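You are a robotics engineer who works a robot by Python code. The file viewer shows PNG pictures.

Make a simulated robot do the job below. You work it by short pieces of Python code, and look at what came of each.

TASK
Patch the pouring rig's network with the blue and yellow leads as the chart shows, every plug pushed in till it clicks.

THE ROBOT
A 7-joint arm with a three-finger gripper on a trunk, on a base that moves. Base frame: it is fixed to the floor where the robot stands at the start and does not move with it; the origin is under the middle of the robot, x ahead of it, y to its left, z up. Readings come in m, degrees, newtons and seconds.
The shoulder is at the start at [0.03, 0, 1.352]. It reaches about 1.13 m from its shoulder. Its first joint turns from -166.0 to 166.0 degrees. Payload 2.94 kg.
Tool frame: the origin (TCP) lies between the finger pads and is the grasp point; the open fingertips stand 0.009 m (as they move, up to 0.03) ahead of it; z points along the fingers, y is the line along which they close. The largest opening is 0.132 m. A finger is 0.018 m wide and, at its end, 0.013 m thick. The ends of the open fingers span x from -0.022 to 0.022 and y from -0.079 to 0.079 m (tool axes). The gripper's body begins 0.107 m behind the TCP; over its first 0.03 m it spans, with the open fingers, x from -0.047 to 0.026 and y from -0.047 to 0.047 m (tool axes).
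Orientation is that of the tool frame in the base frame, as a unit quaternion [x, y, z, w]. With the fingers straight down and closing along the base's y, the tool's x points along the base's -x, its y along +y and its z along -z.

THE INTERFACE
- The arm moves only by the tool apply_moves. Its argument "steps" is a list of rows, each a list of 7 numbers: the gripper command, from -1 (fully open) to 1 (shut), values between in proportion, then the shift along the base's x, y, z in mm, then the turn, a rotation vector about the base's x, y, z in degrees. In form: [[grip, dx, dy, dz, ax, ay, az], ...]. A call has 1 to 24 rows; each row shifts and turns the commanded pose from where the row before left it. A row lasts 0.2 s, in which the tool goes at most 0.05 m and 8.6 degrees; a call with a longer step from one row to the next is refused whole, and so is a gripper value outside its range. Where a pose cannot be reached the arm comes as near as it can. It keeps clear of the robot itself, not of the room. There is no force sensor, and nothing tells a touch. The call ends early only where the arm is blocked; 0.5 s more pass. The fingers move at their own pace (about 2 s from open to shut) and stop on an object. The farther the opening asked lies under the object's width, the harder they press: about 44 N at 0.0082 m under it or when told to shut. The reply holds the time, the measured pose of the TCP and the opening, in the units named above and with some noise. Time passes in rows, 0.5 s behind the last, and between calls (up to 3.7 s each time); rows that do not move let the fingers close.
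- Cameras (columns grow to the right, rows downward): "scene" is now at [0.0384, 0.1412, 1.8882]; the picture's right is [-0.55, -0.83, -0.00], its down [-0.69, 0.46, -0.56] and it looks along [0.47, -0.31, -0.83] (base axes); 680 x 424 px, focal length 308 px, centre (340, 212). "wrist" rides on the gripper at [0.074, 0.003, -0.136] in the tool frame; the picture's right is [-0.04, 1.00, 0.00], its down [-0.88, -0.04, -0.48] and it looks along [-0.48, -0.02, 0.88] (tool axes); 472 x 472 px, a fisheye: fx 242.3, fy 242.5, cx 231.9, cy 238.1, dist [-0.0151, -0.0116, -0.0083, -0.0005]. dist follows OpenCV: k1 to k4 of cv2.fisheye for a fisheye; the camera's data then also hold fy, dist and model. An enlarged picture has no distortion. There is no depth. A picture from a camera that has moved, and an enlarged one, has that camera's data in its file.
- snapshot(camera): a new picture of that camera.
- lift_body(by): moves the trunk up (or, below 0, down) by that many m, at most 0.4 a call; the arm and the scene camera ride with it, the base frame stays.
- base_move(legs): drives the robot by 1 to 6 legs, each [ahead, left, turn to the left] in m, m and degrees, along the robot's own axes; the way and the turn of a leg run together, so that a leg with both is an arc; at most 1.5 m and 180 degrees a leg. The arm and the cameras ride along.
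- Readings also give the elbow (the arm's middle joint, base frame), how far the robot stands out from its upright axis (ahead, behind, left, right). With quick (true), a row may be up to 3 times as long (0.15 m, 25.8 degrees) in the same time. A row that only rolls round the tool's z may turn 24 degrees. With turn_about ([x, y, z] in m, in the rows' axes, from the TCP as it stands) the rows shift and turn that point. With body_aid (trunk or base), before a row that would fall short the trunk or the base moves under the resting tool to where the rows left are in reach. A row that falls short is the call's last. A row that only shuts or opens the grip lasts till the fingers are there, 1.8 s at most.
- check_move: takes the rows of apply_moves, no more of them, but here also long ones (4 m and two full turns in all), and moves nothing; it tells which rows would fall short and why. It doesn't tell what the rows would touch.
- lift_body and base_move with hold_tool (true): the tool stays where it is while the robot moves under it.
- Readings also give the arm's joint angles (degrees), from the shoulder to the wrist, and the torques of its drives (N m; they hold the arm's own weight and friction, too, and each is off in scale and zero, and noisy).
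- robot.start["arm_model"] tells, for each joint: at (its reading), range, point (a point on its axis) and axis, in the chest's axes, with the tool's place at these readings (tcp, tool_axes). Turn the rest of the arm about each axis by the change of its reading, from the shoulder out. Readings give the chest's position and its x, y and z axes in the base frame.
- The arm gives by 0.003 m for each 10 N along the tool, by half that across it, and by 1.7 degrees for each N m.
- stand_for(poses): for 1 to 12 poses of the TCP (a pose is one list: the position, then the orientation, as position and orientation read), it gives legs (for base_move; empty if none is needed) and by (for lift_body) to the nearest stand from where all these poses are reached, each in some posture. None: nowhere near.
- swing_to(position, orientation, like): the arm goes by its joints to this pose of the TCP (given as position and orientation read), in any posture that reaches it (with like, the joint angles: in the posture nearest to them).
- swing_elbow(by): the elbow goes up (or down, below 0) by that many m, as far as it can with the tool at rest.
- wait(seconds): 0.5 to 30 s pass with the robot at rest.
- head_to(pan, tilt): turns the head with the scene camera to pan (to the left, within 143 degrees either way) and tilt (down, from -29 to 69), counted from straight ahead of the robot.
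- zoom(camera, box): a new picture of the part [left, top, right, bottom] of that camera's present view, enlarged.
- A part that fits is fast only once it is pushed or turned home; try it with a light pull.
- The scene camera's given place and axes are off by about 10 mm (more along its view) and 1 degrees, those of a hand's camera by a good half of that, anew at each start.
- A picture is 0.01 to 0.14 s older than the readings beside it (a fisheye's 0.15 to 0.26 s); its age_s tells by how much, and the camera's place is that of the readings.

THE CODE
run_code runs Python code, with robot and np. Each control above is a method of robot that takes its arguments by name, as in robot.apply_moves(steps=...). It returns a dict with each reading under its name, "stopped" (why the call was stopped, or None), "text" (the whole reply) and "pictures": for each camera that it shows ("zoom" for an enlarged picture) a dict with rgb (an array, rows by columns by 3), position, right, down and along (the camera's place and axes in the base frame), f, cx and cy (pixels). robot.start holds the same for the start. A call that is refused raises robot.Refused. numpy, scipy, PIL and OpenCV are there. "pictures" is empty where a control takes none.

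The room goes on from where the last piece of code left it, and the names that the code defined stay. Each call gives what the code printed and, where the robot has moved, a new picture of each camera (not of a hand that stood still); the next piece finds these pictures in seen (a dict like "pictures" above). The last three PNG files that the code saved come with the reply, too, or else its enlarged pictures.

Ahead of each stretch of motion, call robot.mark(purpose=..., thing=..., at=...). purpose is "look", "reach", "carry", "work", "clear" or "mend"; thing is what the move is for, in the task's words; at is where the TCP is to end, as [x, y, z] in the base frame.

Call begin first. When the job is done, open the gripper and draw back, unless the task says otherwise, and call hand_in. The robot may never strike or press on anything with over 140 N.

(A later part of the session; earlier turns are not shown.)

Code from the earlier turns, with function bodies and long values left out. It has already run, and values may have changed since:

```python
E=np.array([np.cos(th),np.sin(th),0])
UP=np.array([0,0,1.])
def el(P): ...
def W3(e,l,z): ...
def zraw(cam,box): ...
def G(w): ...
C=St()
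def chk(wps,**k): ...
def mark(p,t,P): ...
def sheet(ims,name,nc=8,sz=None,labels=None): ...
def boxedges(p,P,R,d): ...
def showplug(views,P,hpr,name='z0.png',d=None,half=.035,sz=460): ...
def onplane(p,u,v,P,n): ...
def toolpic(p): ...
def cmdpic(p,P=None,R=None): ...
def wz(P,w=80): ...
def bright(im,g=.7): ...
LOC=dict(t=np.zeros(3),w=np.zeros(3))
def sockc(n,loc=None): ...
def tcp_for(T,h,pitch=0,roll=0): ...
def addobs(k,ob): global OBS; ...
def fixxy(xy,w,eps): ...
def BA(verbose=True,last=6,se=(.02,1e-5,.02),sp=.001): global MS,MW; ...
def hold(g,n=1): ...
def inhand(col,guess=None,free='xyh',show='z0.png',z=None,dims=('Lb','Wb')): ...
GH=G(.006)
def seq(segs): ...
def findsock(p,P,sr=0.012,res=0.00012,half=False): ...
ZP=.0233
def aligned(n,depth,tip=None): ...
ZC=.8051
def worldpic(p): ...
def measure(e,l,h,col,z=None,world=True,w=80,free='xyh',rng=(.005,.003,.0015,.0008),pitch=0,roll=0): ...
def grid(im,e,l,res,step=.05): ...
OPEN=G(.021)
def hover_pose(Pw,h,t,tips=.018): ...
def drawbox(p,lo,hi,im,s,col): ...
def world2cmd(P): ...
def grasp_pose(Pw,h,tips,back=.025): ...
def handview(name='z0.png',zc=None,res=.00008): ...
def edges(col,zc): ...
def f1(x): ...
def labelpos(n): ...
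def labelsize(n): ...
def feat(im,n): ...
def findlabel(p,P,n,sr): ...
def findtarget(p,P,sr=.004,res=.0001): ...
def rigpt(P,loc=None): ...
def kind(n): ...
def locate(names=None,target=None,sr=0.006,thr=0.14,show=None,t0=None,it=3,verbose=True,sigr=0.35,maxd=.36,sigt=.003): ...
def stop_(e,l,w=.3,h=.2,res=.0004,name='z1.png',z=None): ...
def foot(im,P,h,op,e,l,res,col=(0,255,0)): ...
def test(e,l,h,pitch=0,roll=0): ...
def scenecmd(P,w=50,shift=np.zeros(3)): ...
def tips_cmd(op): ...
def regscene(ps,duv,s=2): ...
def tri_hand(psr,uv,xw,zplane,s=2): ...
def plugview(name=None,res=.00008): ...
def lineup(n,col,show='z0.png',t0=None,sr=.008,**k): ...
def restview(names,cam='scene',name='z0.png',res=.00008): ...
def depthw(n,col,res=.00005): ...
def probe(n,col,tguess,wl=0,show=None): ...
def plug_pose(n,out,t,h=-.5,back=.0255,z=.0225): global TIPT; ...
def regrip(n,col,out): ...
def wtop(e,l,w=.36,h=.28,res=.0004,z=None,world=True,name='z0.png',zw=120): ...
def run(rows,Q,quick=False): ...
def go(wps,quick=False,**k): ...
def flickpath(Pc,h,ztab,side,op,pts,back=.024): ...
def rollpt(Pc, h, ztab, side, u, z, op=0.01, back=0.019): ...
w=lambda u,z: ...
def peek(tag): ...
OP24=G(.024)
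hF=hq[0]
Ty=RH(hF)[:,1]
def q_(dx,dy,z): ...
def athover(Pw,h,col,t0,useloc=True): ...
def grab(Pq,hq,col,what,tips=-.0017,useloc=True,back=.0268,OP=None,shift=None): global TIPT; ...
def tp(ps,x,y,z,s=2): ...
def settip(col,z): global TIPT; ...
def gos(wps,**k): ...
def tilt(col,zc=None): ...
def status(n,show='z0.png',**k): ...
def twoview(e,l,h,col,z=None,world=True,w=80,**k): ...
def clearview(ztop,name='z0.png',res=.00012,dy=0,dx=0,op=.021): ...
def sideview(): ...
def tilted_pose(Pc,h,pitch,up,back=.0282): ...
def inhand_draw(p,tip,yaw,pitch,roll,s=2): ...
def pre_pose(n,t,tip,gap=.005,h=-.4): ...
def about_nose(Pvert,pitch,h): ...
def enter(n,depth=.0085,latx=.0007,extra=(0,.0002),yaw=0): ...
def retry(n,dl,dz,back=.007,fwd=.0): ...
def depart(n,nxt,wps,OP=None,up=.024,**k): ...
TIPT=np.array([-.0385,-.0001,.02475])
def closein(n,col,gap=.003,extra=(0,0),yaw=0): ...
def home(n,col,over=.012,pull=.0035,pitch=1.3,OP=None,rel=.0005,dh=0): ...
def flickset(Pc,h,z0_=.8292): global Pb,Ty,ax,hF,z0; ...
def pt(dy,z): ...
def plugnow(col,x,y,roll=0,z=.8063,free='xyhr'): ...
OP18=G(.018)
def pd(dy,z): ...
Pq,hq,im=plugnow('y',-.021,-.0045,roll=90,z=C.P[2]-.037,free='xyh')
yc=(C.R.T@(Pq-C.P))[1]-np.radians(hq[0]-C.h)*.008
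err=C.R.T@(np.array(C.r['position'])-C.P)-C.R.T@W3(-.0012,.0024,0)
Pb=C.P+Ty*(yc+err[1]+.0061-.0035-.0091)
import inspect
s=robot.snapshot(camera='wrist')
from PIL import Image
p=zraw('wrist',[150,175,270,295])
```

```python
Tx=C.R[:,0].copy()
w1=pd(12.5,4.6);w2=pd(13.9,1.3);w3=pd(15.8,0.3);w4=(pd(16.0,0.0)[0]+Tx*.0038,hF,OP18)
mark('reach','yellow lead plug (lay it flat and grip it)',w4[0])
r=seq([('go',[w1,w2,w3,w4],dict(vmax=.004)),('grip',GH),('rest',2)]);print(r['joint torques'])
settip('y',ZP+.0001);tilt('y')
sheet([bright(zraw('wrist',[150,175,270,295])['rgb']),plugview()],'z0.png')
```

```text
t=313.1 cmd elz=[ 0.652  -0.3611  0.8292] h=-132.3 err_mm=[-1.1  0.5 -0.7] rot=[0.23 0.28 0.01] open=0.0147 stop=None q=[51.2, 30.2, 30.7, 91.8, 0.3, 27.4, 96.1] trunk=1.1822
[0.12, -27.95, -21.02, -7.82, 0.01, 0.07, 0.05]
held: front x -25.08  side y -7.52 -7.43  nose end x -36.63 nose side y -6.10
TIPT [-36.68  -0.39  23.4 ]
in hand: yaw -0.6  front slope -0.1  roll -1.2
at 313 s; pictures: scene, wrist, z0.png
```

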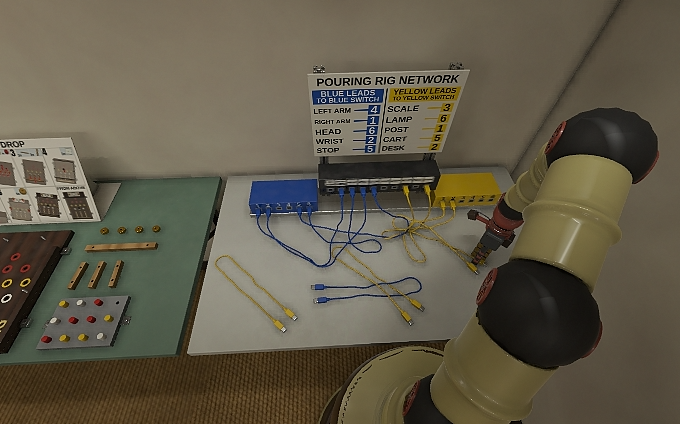

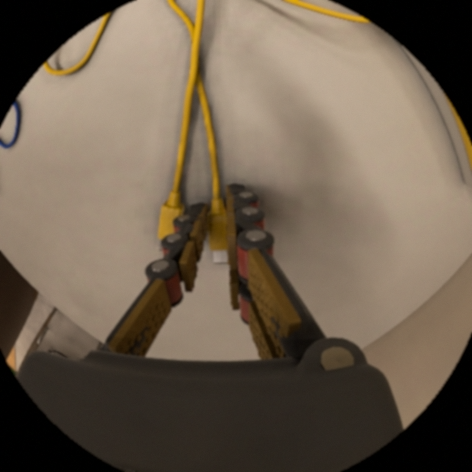

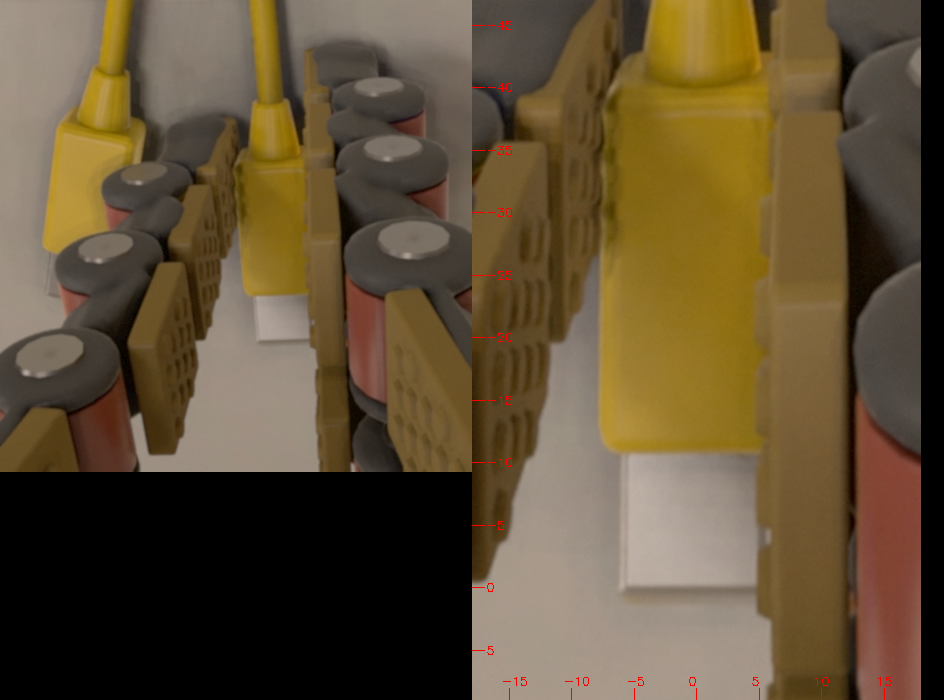

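```python
Pn=C.P+Tx*.0029
mark('reach','yellow lead plug',Pn)
r=seq([('grip',OP18),('go',[(Pn,hF,OP18)],dict(vmax=.004)),('grip',GH),('rest',2)]);print(r['joint torques'])
settip('y',ZP+.0001);tilt('y')
sheet([bright(zraw('wrist',[150,175,270,295])['rgb']),plugview()],'z0.png')
_=stop_(.70,-.25,w=.56,h=.40,res=.0006,name='z1.png')
```

```text
t=315.1 cmd elz=[ 0.6539 -0.3589  0.8292] h=-132.3 err_mm=[-1.4  1.2  0.5] rot=[0.27 0.43 0.01] open=0.0147 stop=None q=[50.9, 30.4, 30.6, 91.6, 0.3, 27.7, 96.4] trunk=1.1822
[0.32, -27.21, -20.4, -7.09, -0.11, 0.16, 0.06]
held: front x -26.30  side y -7.43 -7.36  nose end x -37.50 nose side y -6.00
TIPT [-37.9   -0.35  23.4 ]
in hand: yaw -0.6  front slope 0.3  roll -0.5
at 315 s; pictures: scene, wrist, z0.png, z1.png
```

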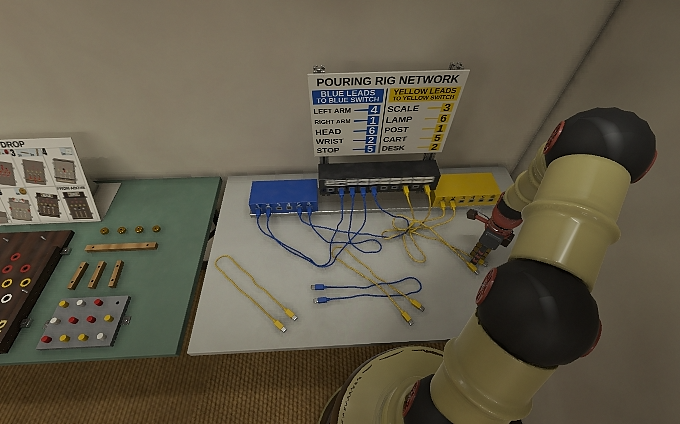

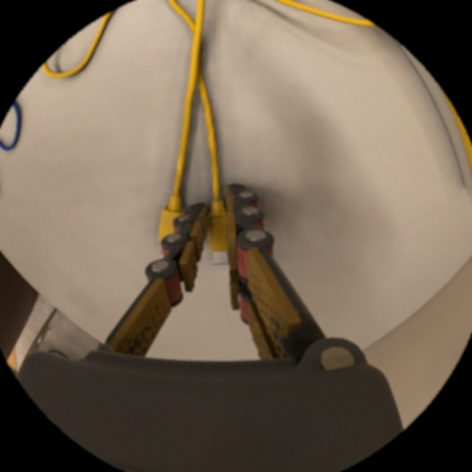

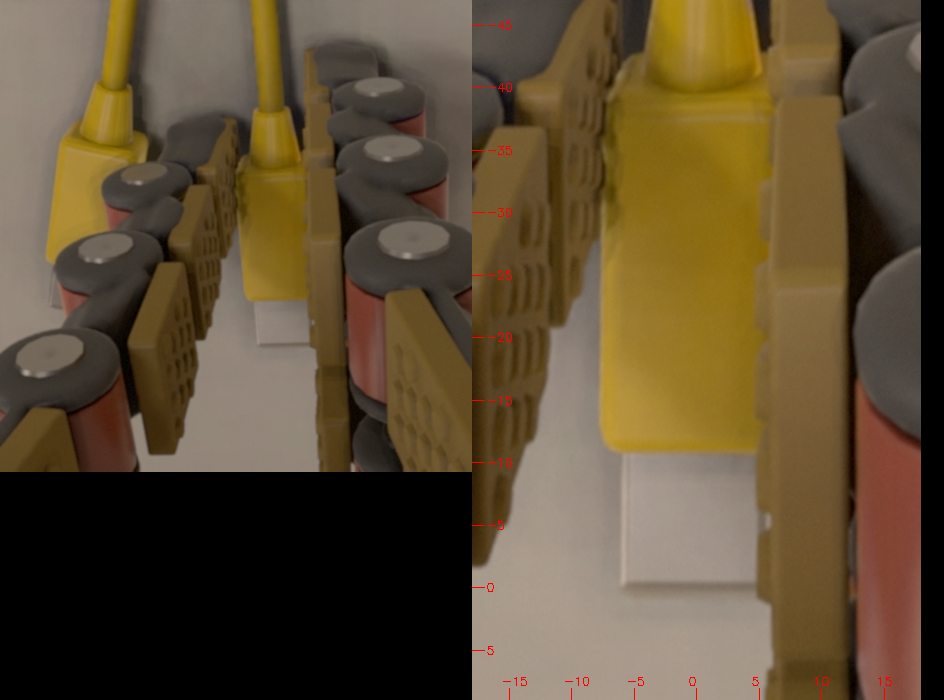

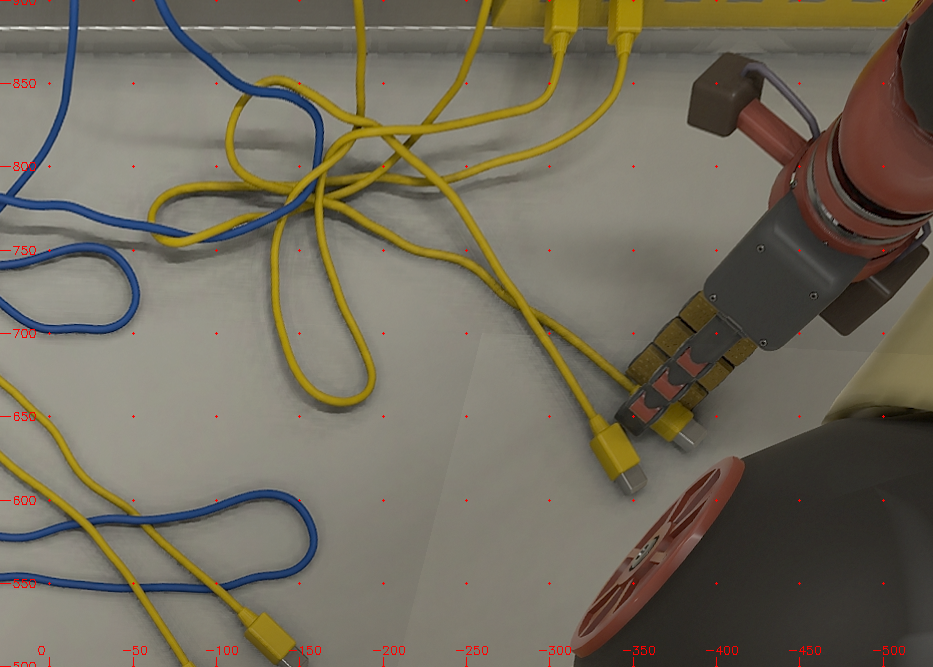

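```python
PB=0;RB=0
n='y3';t0=W3(-.0047,-.0025,-.0003)
pre=pre_pose(n,t0,TIPT);print(el(pre))
wps=[(W3(.664,-.368,.845),-127,GH),(W3(.70,-.385,.862),-95,GH),(W3(.755,-.385,.871),-42,GH),(pre-E*.028,-4,GH),(pre,-.4,GH)]
chk(wps,vmax=.028)
mark('carry','yellow lead plug to y3',pre)
gos(wps,vmax=.028)
im=lineup(n,'y',t0=t0);tilt('y')
```

```text
[ 0.8251 -0.3629  0.8705]
19 rows: every row is in reach
t=319.4 cmd elz=[ 0.8251 -0.3629  0.8705] h=-0.4 err_mm=[-2.2  1.9  0.6] rot=[-0.23 -0.03  0.09] open=0.0147 stop=None q=[42.9, 43.8, 20.6, 69.9, -0.1, 45.1, -27.4] trunk=1.1831
locate t [-4.7  -1.92 -0.36] w [-0.02  0.15 -0.38] sd [0.19 0.18 0.33] l:y1=0.08 m:y3=0.13 l:y3=0.05 m:y5=0.05 l:y5=0.05 m:y6=0.06 l:y6=0.03
held: front x -26.40  side y -7.60 -7.44  nose end x -38.95 nose side y -6.45
socket in tool [-42.85  -0.05  23.59]  miss (ahead, left, up) mm [ 4.95  0.26 -0.19]
in hand: yaw -1.3  front slope 0.6  roll -1.1
at 320 s; pictures: scene, wrist, z2.png, z0.png
```

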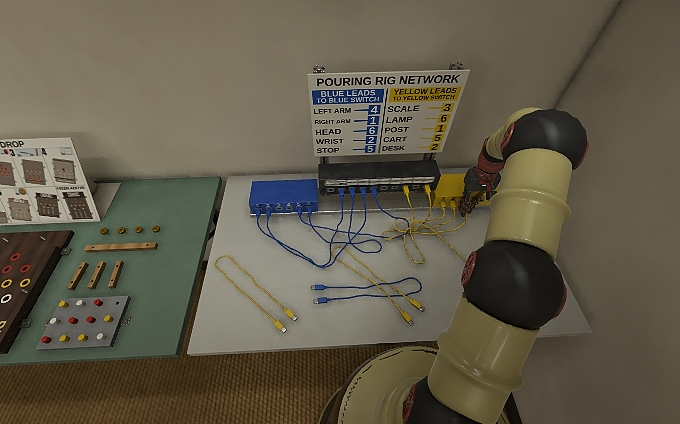

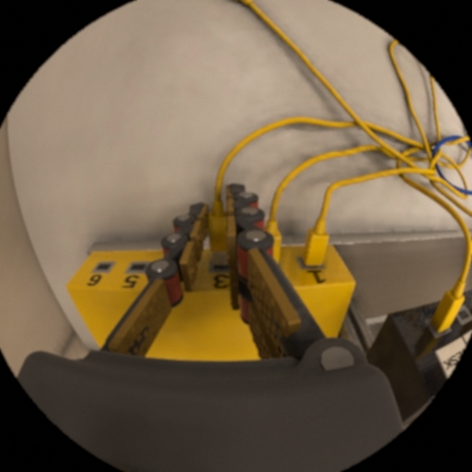

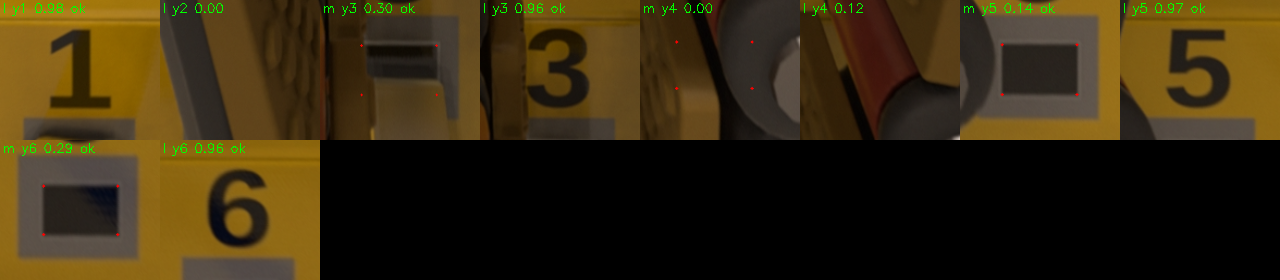

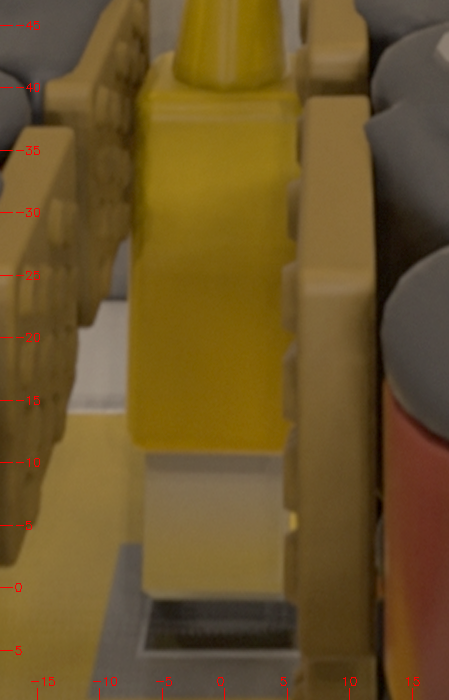

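```python
d,_=enter(n,yaw=-1.0,extra=(.0004,.0004))
if d>2.8: print(home(n,'y'))
```

```text
t=321.7 cmd elz=[ 0.8386 -0.3622  0.8707] h=0.4 err_mm=[-3.4  1.8  0.4] rot=[-0.13  0.1  -0.04] open=0.0152 stop=None q=[42.4, 45.7, 19.7, 67.7, -0.2, 46.8, -27.6] trunk=1.1818
[-3.05, -35.54, -26.69, -13.47, 0.75, -1.45, -0.01]
t [-1.1 -1.8 -0.7] sd [0.17 0.17 0.31] nose depth 4.84  socket left -0.84 up -0.53
t=322.6 cmd elz=[ 0.8523 -0.3624  0.8701] h=0.4 err_mm=[-12.3   0.6   1.2] rot=[ 0.17  1.67 -0.04] open=0.0152 stop=None q=[42.2, 47.5, 18.9, 65.7, -0.1, 48.3, -27.3] trunk=1.183
t [ 6.7 -2.  -1. ] sd [0.18 0.15 0.28] nose depth 10.82  socket left -0.72 up -0.68
   force ~23.7 N  j4 -20.8 j5 2.56  body front -0.26 mm  pitch -0.09
t=323.3 cmd elz=[ 0.8374 -0.3624  0.8707] h=0.4 err_mm=[2.6 0.6 0.3] rot=[-0.16  0.32 -0.15] open=0.0152 stop=None q=[42.3, 46.0, 19.5, 67.1, -0.3, 47.2, -27.3] trunk=1.1827
t [-8.4 -1.9  0.4] sd [0.17 0.18 0.35] nose depth 11.10  socket left -0.69 up 0.22
   force ~-2.8 N  j4 -9.4 j5 0.27  body front -0.28 mm  pitch 0.38
t=324.4 cmd elz=[ 0.8414 -0.3624  0.8707] h=0.4 err_mm=[-1.3  1.1  0.4] rot=[-0.03  0.23 -0.15] open=0.0207 stop=None q=[42.3, 46.2, 19.4, 67.0, -0.1, 47.2, -27.4] trunk=1.1823
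t [-4.5 -2.5 -0. ] sd [0.17 0.17 0.33] nose depth 11.06  socket left -1.27 up -0.01
   force ~0.1 N  j4 -10.6 j5 0.10  body front -0.17 mm  pitch 0.10
True
at 324 s; pictures: scene, wrist, z0.png
```

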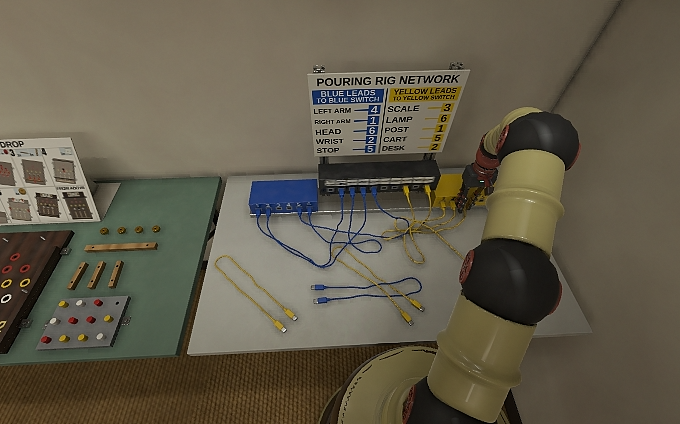

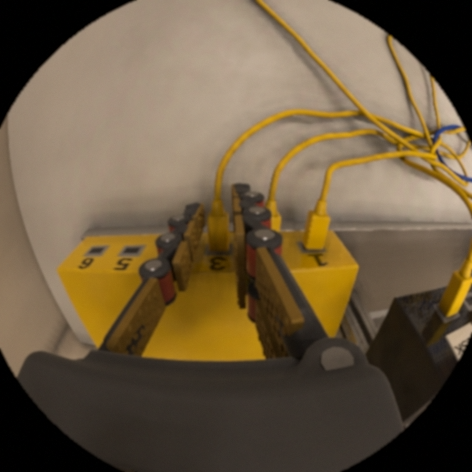

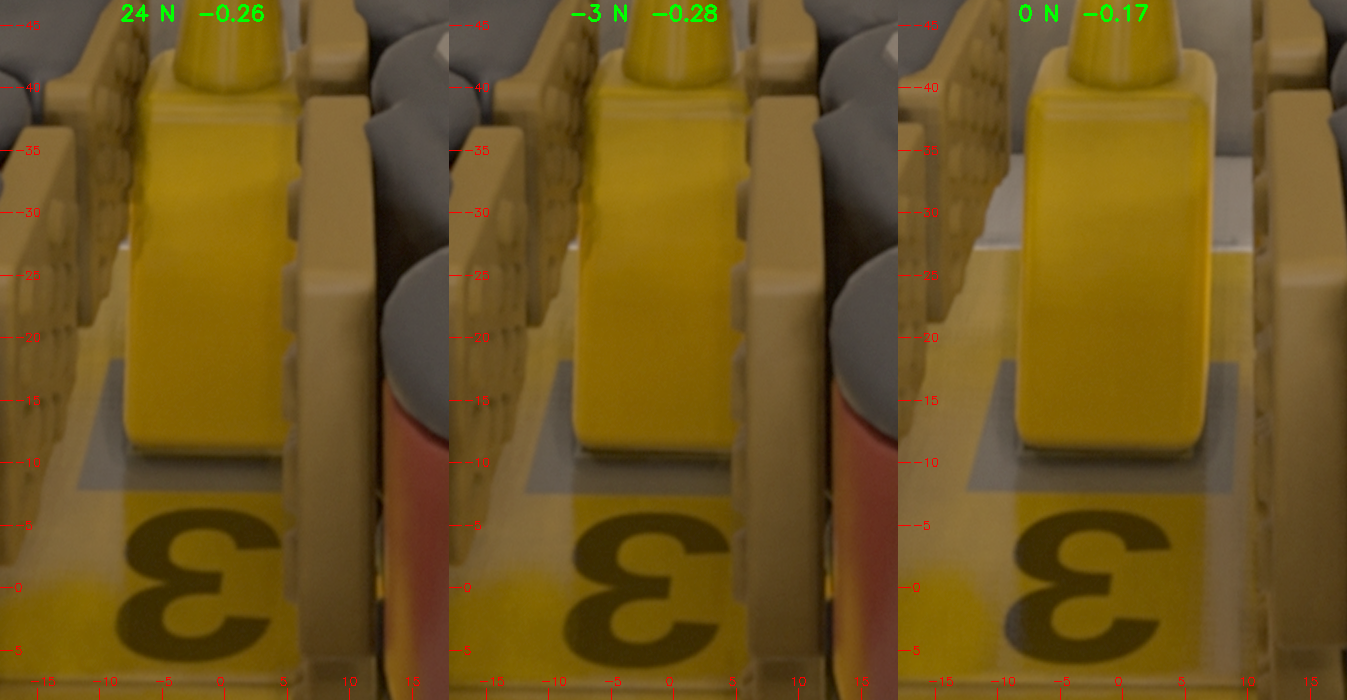

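```python
tR=W3(-.006,-.001,0)
Pw=W3(.617,-.345,ZC);hA=-152
hv=hover_pose(Pw,hA,tR,tips=.020);print(el(hv))
wps=[(W3(.79,-.36,.905),-25,OP24),(W3(.70,-.345,.885),-100,OP24),(hv+UP*.012+E*.008,hA+8,OP24),(hv,hA,OP24)]
depart(n,'yellow lead, other plug',wps,wmax=8.4)
Pq,hq=athover(Pw,hA,'y',tR,useloc=False)
clearview(.8175,name='z1.png');
```

```text
[ 0.6355 -0.3329  0.8484]
t=328.8 cmd elz=[ 0.6355 -0.3329  0.8484] h=-152.0 err_mm=[-0.1  2.3  0.6] rot=[ 0.17  0.19 -0.4 ] open=0.0234 stop=None q=[49.7, 24.0, 33.8, 95.6, 0.4, 26.5, 117.4] trunk=1.1827
plug elz [ 618.5 -346.8  805.1] h,p,r [-149.7    0.     0. ] {} n [105] inl 95
plug in tool [-27.3   2.3  43.3]
at 329 s; pictures: scene, wrist, z0.png, z1.png
```

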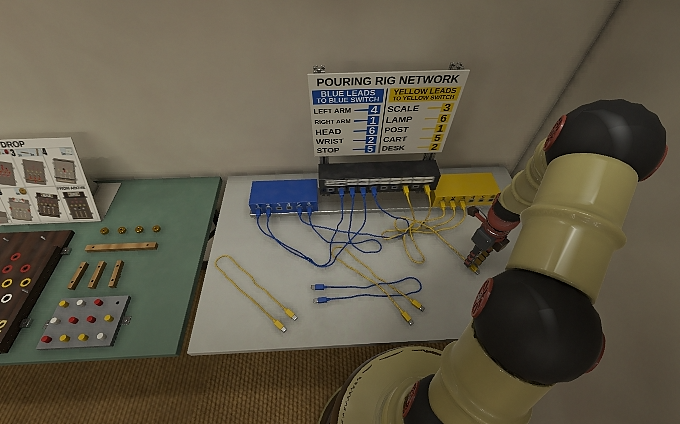

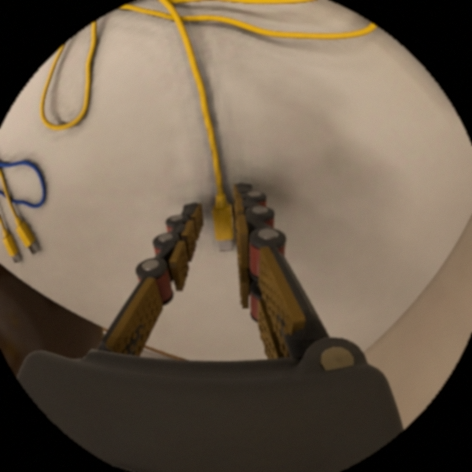

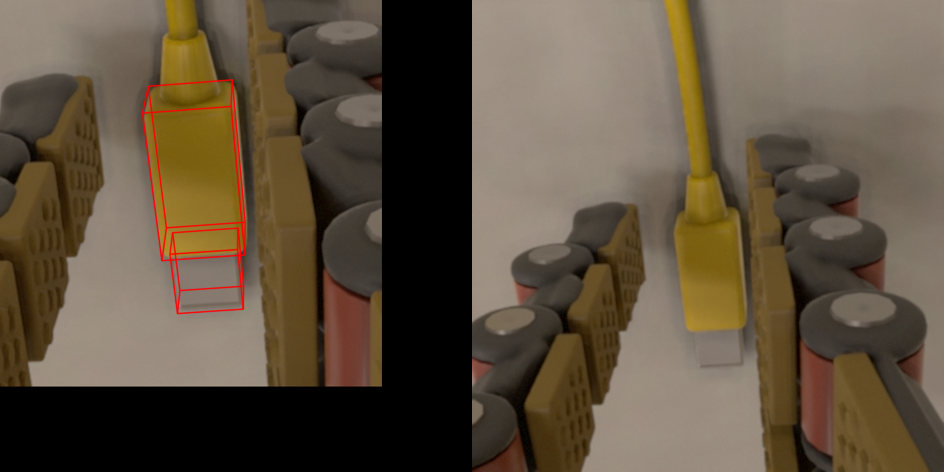

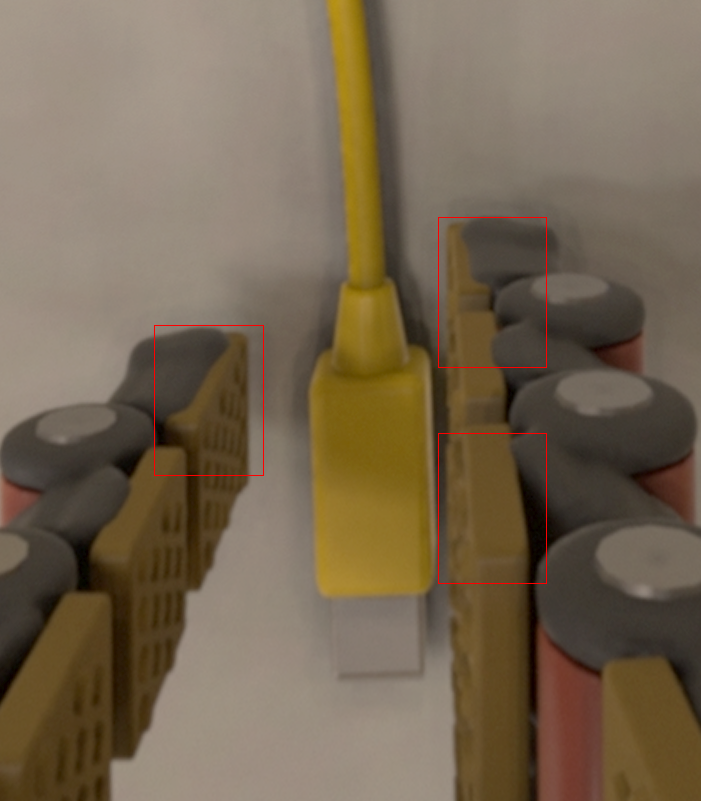

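```python
im=grab(Pq,hq,'y','yellow lead, other plug',tips=0,useloc=False,back=.0282,OP=OP24)
settip('y',ZP+.0001);tilt('y')
_=stop_(.74,-.20,w=.50,h=.34,res=.0005,name='z0.png')
```

```text
t=331.9 cmd elz=[ 0.6369 -0.3336  0.8284] h=-149.7 err_mm=[-0.8  1.9  0.4] rot=[ 0.3  -0.12 -0.21] open=0.0148 stop=None q=[49.8, 27.2, 32.5, 95.8, 0.8, 24.3, 114.5] trunk=1.1827
[-0.06, -26.1, -20.33, -7.03, -0.05, 0.01, 0.09]
held: front x -28.72  side y -7.33 -7.33  nose end x -39.97 nose side y -5.70
TIPT [-40.3232  -0.4     23.4   ]
held: front x -28.72  side y -7.33 -7.33  nose end x -40.02 nose side y -5.70
TIPT [-40.32  -0.31  23.4 ]
in hand: yaw -0.0  front slope 0.1  roll 0.1
at 332 s; pictures: scene, wrist, z1.png, z0.png
```

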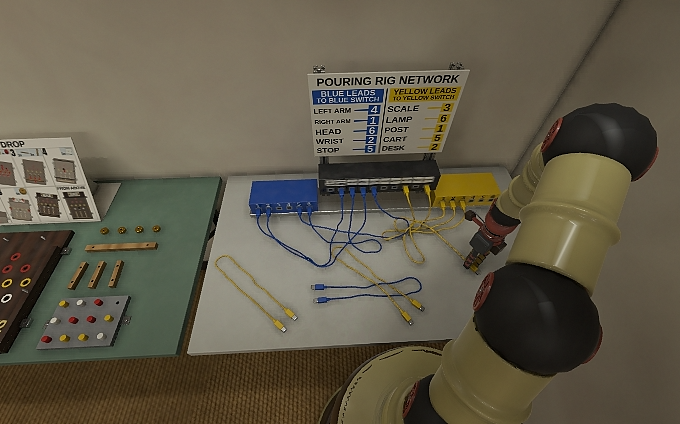

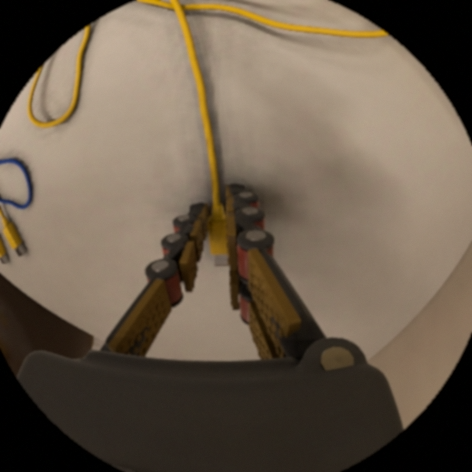

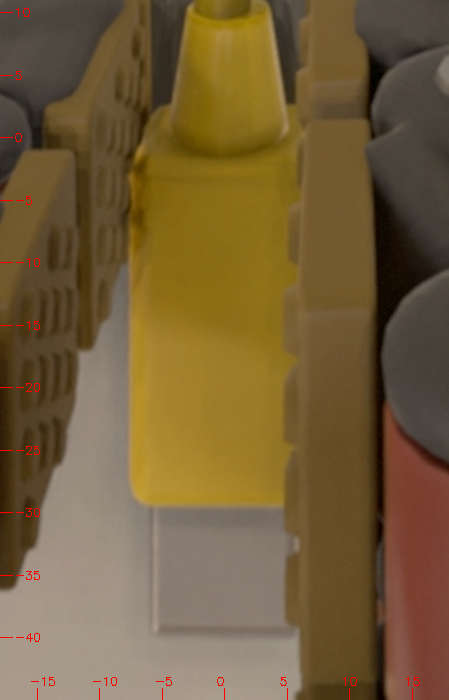

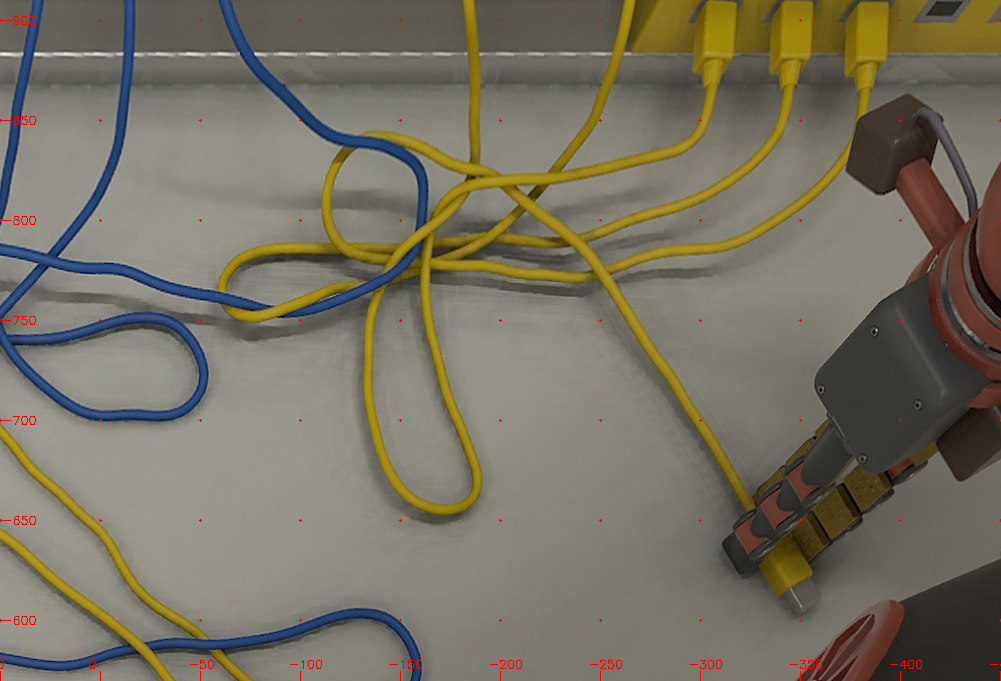

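```python
n='SCALE';t0=W3(-.0015,-.003,-.0003)
pre=pre_pose(n,t0,TIPT);print(el(pre))
wps=[(W3(.645,-.328,.855),-143,GH),(W3(.668,-.285,.915),-100,GH),(W3(.695,-.18,.962),-45,GH),(W3(.745,-.088,.966),-8,GH),(pre-E*.028,-1,GH),(pre,-.4,GH)]
chk(wps,vmax=.028)
mark('carry','yellow lead plug to SCALE',pre)
gos(wps,vmax=.028)
im=lineup(n,'y',t0=t0);tilt('y')
```

```text
[ 0.8259 -0.0694  0.9605]
22 rows: every row is in reach
t=336.8 cmd elz=[ 0.8259 -0.0694  0.9605] h=-0.4 err_mm=[-0.4  3.5  0. ] rot=[ 0.    0.   -0.27] open=0.0151 stop=None q=[18.3, 26.8, 23.1, 85.0, 0.1, 44.8, -2.7] trunk=1.1817
locate t [-1.47 -3.32 -0.71] w [-0.17 -0.03 -0.17] sd [0.09 0.21 0.21] m:LEFT=0.31 l:LEFT=0.09 l:RIGH=0.11 l:HEAD=0.13 l:WRIS=0.16 m:SCAL=1.51 m:CART=0.15 l:CART=0.02 l:DESK=0.03
held: front x -28.67  side y -7.58 -7.47  nose end x -40.07 nose side y -6.40
socket in tool [-45.38  -0.8   23.8 ]  miss (ahead, left, up) mm [ 5.05 -0.52 -0.4 ]
in hand: yaw -0.9  front slope 0.8  roll -0.2
at 338 s; pictures: scene, wrist, z2.png, z0.png
```

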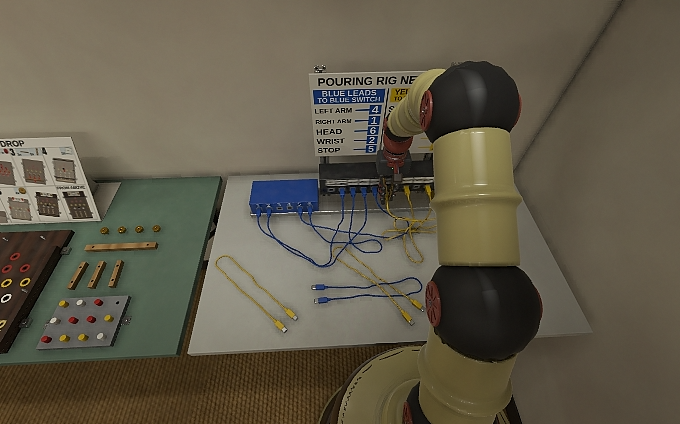

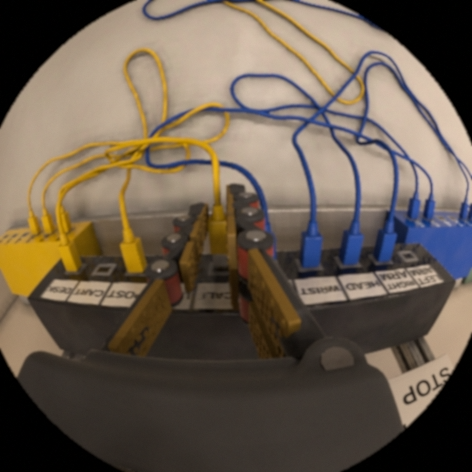

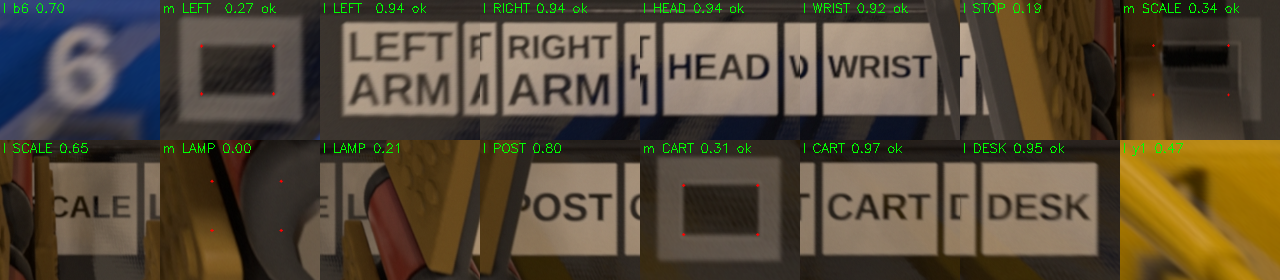

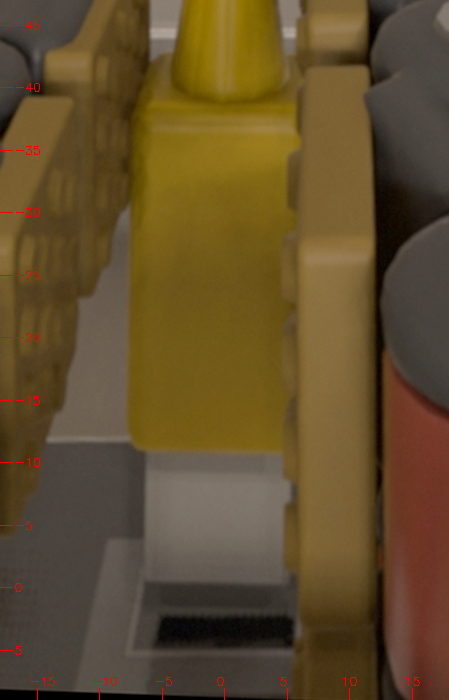

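```python
d,_=enter(n,yaw=-.7,extra=(.0004,.0005))
if d>2.8: print(home(n,'y'))
```

```text
t=338.9 cmd elz=[ 0.8394 -0.0702  0.9606] h=0.3 err_mm=[-4.1  2.3  0.9] rot=[0.07 0.36 0.04] open=0.0151 stop=None q=[18.4, 28.7, 22.2, 82.8, 0.0, 46.5, -3.7] trunk=1.1824
[0.15, -30.46, -26.28, -14.56, -0.05, -1.71, 0.11]
t [ 2.5 -3.3 -0.9] sd [0.07 0.15 0.16] nose depth 4.45  socket left -0.39 up -0.60
t=339.9 cmd elz=[ 0.8532 -0.0701  0.9599] h=0.3 err_mm=[-11.9   1.6   1.1] rot=[-0.27  1.5   0.03] open=0.0151 stop=None q=[18.2, 30.1, 21.8, 81.2, -0.2, 47.0, -3.4] trunk=1.1825
t [ 9.7 -3.7 -1.2] sd [0.08 0.15 0.13] nose depth 10.98  socket left -0.62 up -0.72
   force ~24.6 N  j4 -22.2 j5 0.26  body front -0.78 mm  pitch -0.33
t=340.6 cmd elz=[ 0.8382 -0.0701  0.9606] h=0.3 err_mm=[ 2.1  3.1 -0.3] rot=[-0.36  0.07  0.04] open=0.0151 stop=None q=[18.2, 28.8, 22.3, 82.5, -0.4, 46.1, -3.3] trunk=1.1823
t [-5.4 -3.6 -0. ] sd [0.07 0.15 0.17] nose depth 11.19  socket left -0.57 up 0.29
   force ~-2.6 N  j4 -9.9 j5 -0.22  body front -0.84 mm  pitch -0.21
t=341.7 cmd elz=[ 0.8422 -0.0701  0.9606] h=0.3 err_mm=[-1.1  1.8  2. ] rot=[-0.1  -0.13  0.15] open=0.0207 stop=None q=[18.3, 28.9, 22.2, 82.3, -0.2, 46.3, -3.5] trunk=1.1821
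t [-1.8 -2.7 -2. ] sd [0.07 0.15 0.15] nose depth 11.65  socket left 0.31 up -1.84
   force ~0.3 N  j4 -10.9 j5 0.01  body front -0.98 mm  pitch 0.08
True
at 342 s; pictures: scene, wrist, z0.png
```

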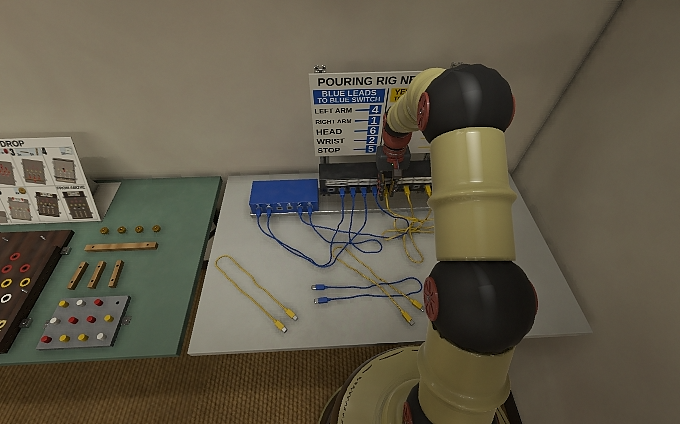

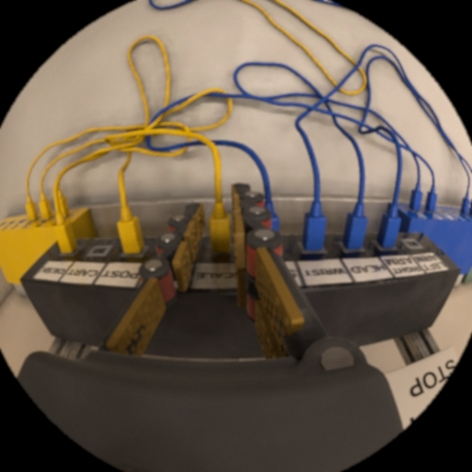

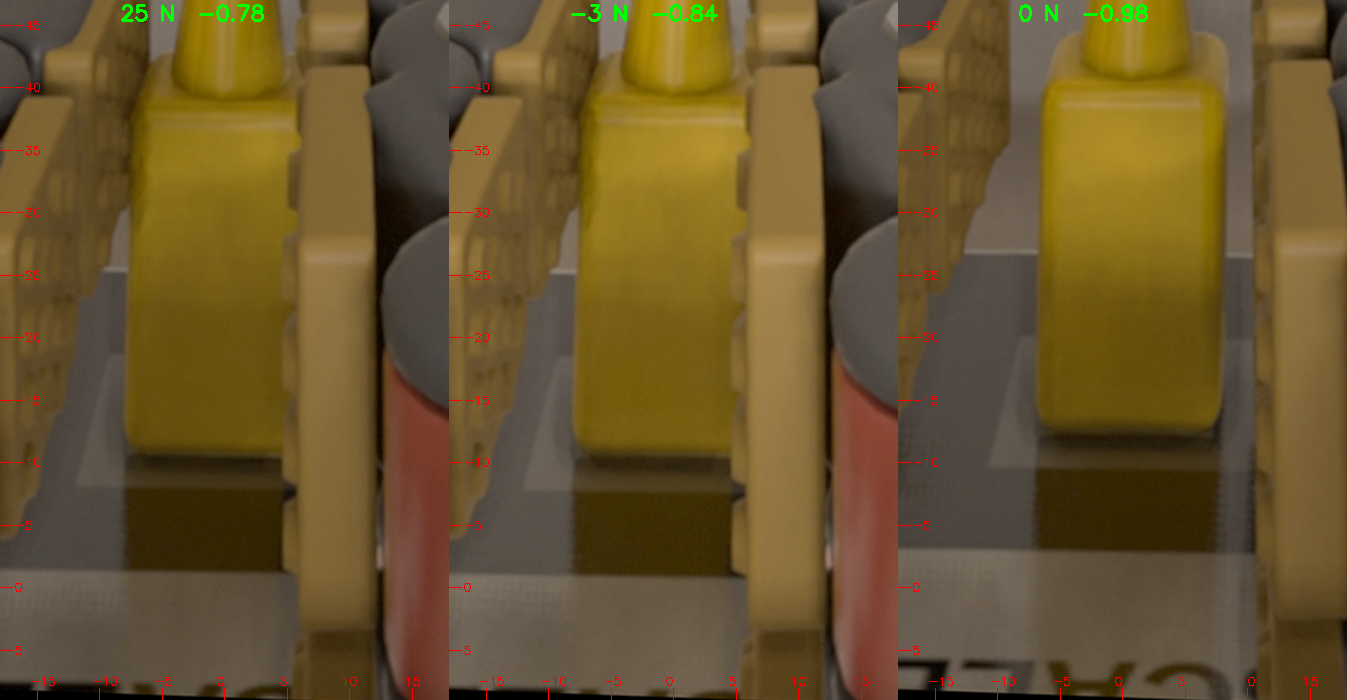

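```python
_=stop_(.64,.05,w=.60,h=.46,res=.0005,name='z0.png')
_=wtop(.72,.0,w=.5,h=.3,res=.0005,name='z1.png')
```

```text
at 342 s; pictures: z0.png, z1.png
```

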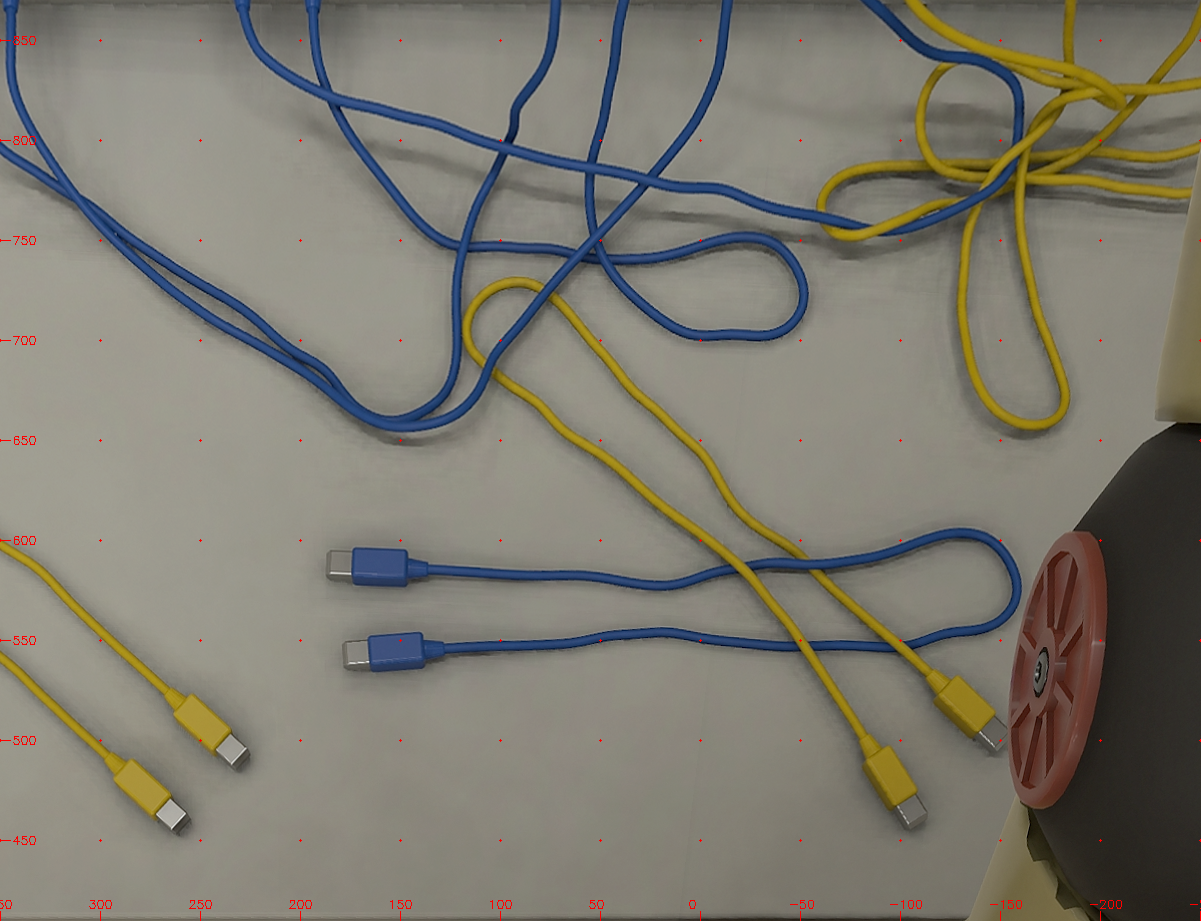

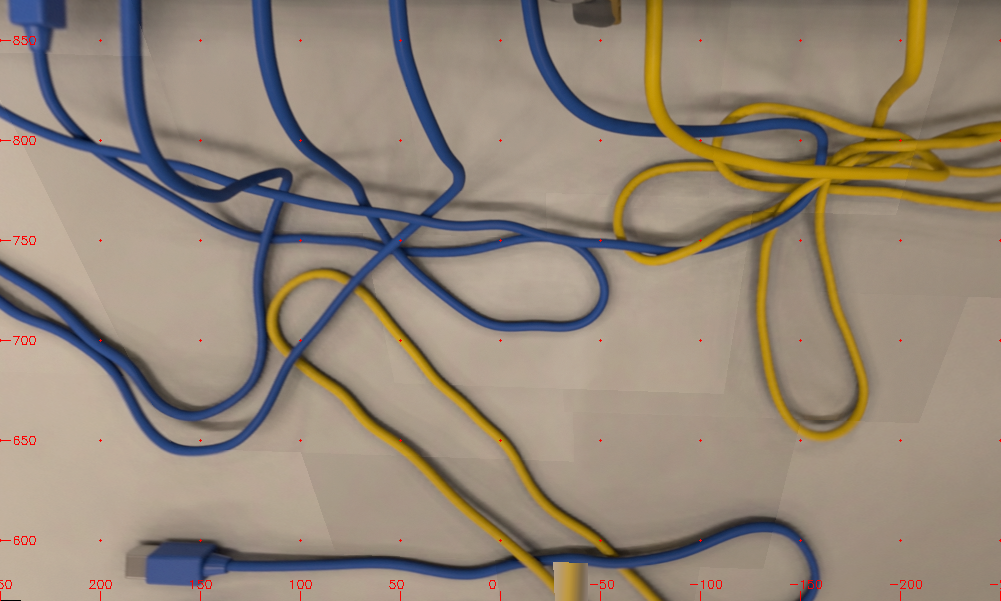

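```python
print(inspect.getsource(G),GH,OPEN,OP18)
OP16=G(.016)
tM=W3(-.0005,-.002,0);hS=-141
PS=W3(.622,-.015,.8292)+tM
hv=PS+UP*.020
wps=[(W3(.78,-.06,.985),-22,OP16),(W3(.69,-.032,.935),-90,OP16),(hv+UP*.016+E*.006,hS+8,OP16),(hv,hS,OP16)]
depart(n,'yellow lead (strand under the blue lead)',wps,wmax=8.4)
LOC['t']=tM.copy();LOC['w']=np.zeros(3)
im=clearview(.8030,name='z1.png',op=.016)
_=wtop(.58,-.06,w=.26,h=.22,res=.0003,name='z0.png',z=.803)
```

```text
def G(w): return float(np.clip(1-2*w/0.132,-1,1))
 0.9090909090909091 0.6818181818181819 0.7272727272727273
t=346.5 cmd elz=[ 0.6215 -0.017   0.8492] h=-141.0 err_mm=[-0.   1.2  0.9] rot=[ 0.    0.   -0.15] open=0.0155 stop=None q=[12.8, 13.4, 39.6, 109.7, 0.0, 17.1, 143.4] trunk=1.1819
at 347 s; pictures: scene, wrist, z1.png, z0.png
```

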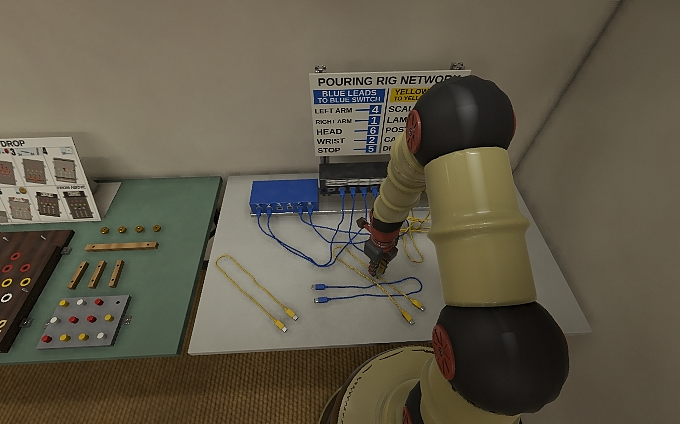

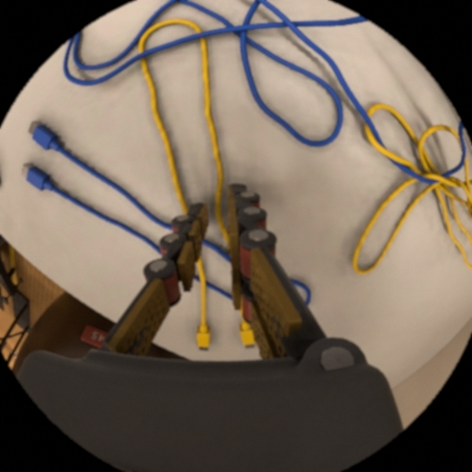

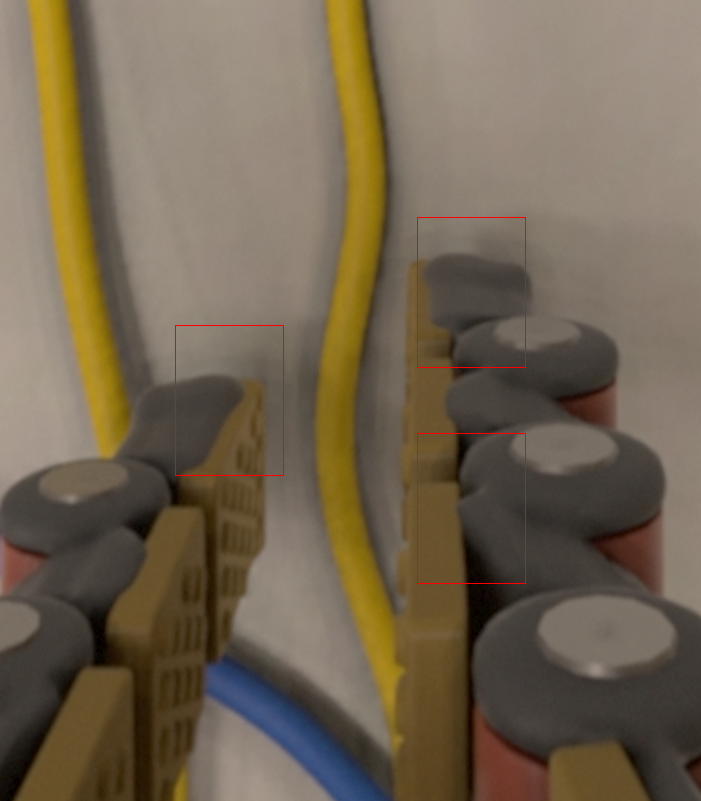

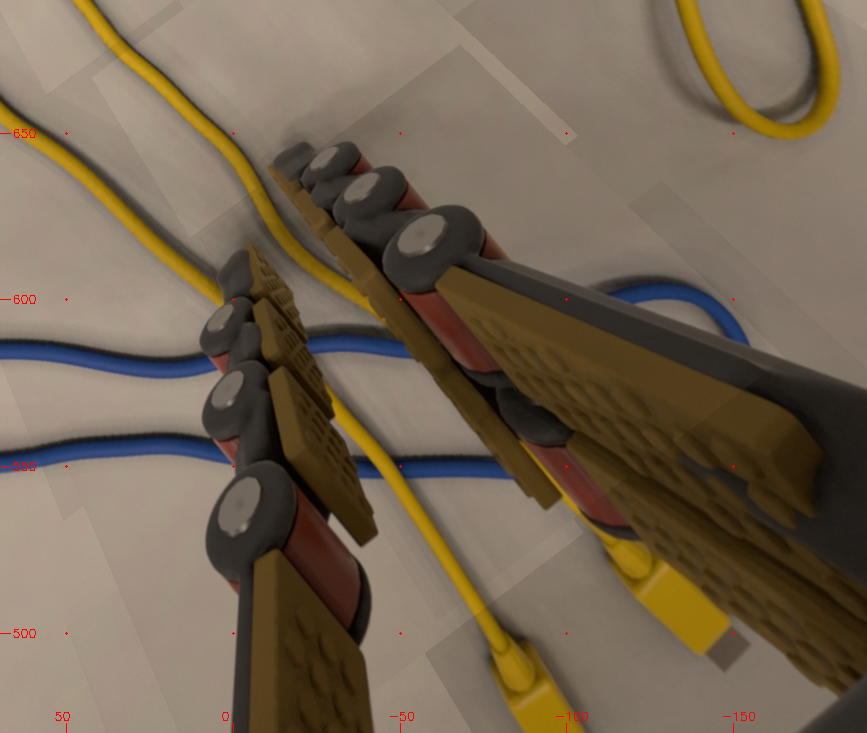

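```python
GC=G(.001)
Pg=C.P.copy();Pg[2]=.8294
mark('reach','yellow lead (strand)',Pg)
r=seq([('go',[(Pg,hS,OP16)],dict(vmax=.008)),('grip',GC),('rest',2)]);print(r['joint torques'],r['opening'] if 'opening' in r else r.keys())
Image.fromarray(bright(zraw('wrist',[165,170,285,290])['rgb'])).save('z0.png')
```

```text
t=349.6 cmd elz=[ 0.6215 -0.017   0.8294] h=-141.0 err_mm=[-0.3  2.4  0.7] rot=[ 0.    0.   -0.03] open=0.0008 stop=None q=[12.7, 15.6, 40.7, 108.4, -0.1, 15.2, 143.5] trunk=1.1819
[0.36, -20.7, -18.1, -5.02, 0.03, 0.08, 0.06] 0.0008
at 350 s; pictures: scene, wrist, z0.png
```

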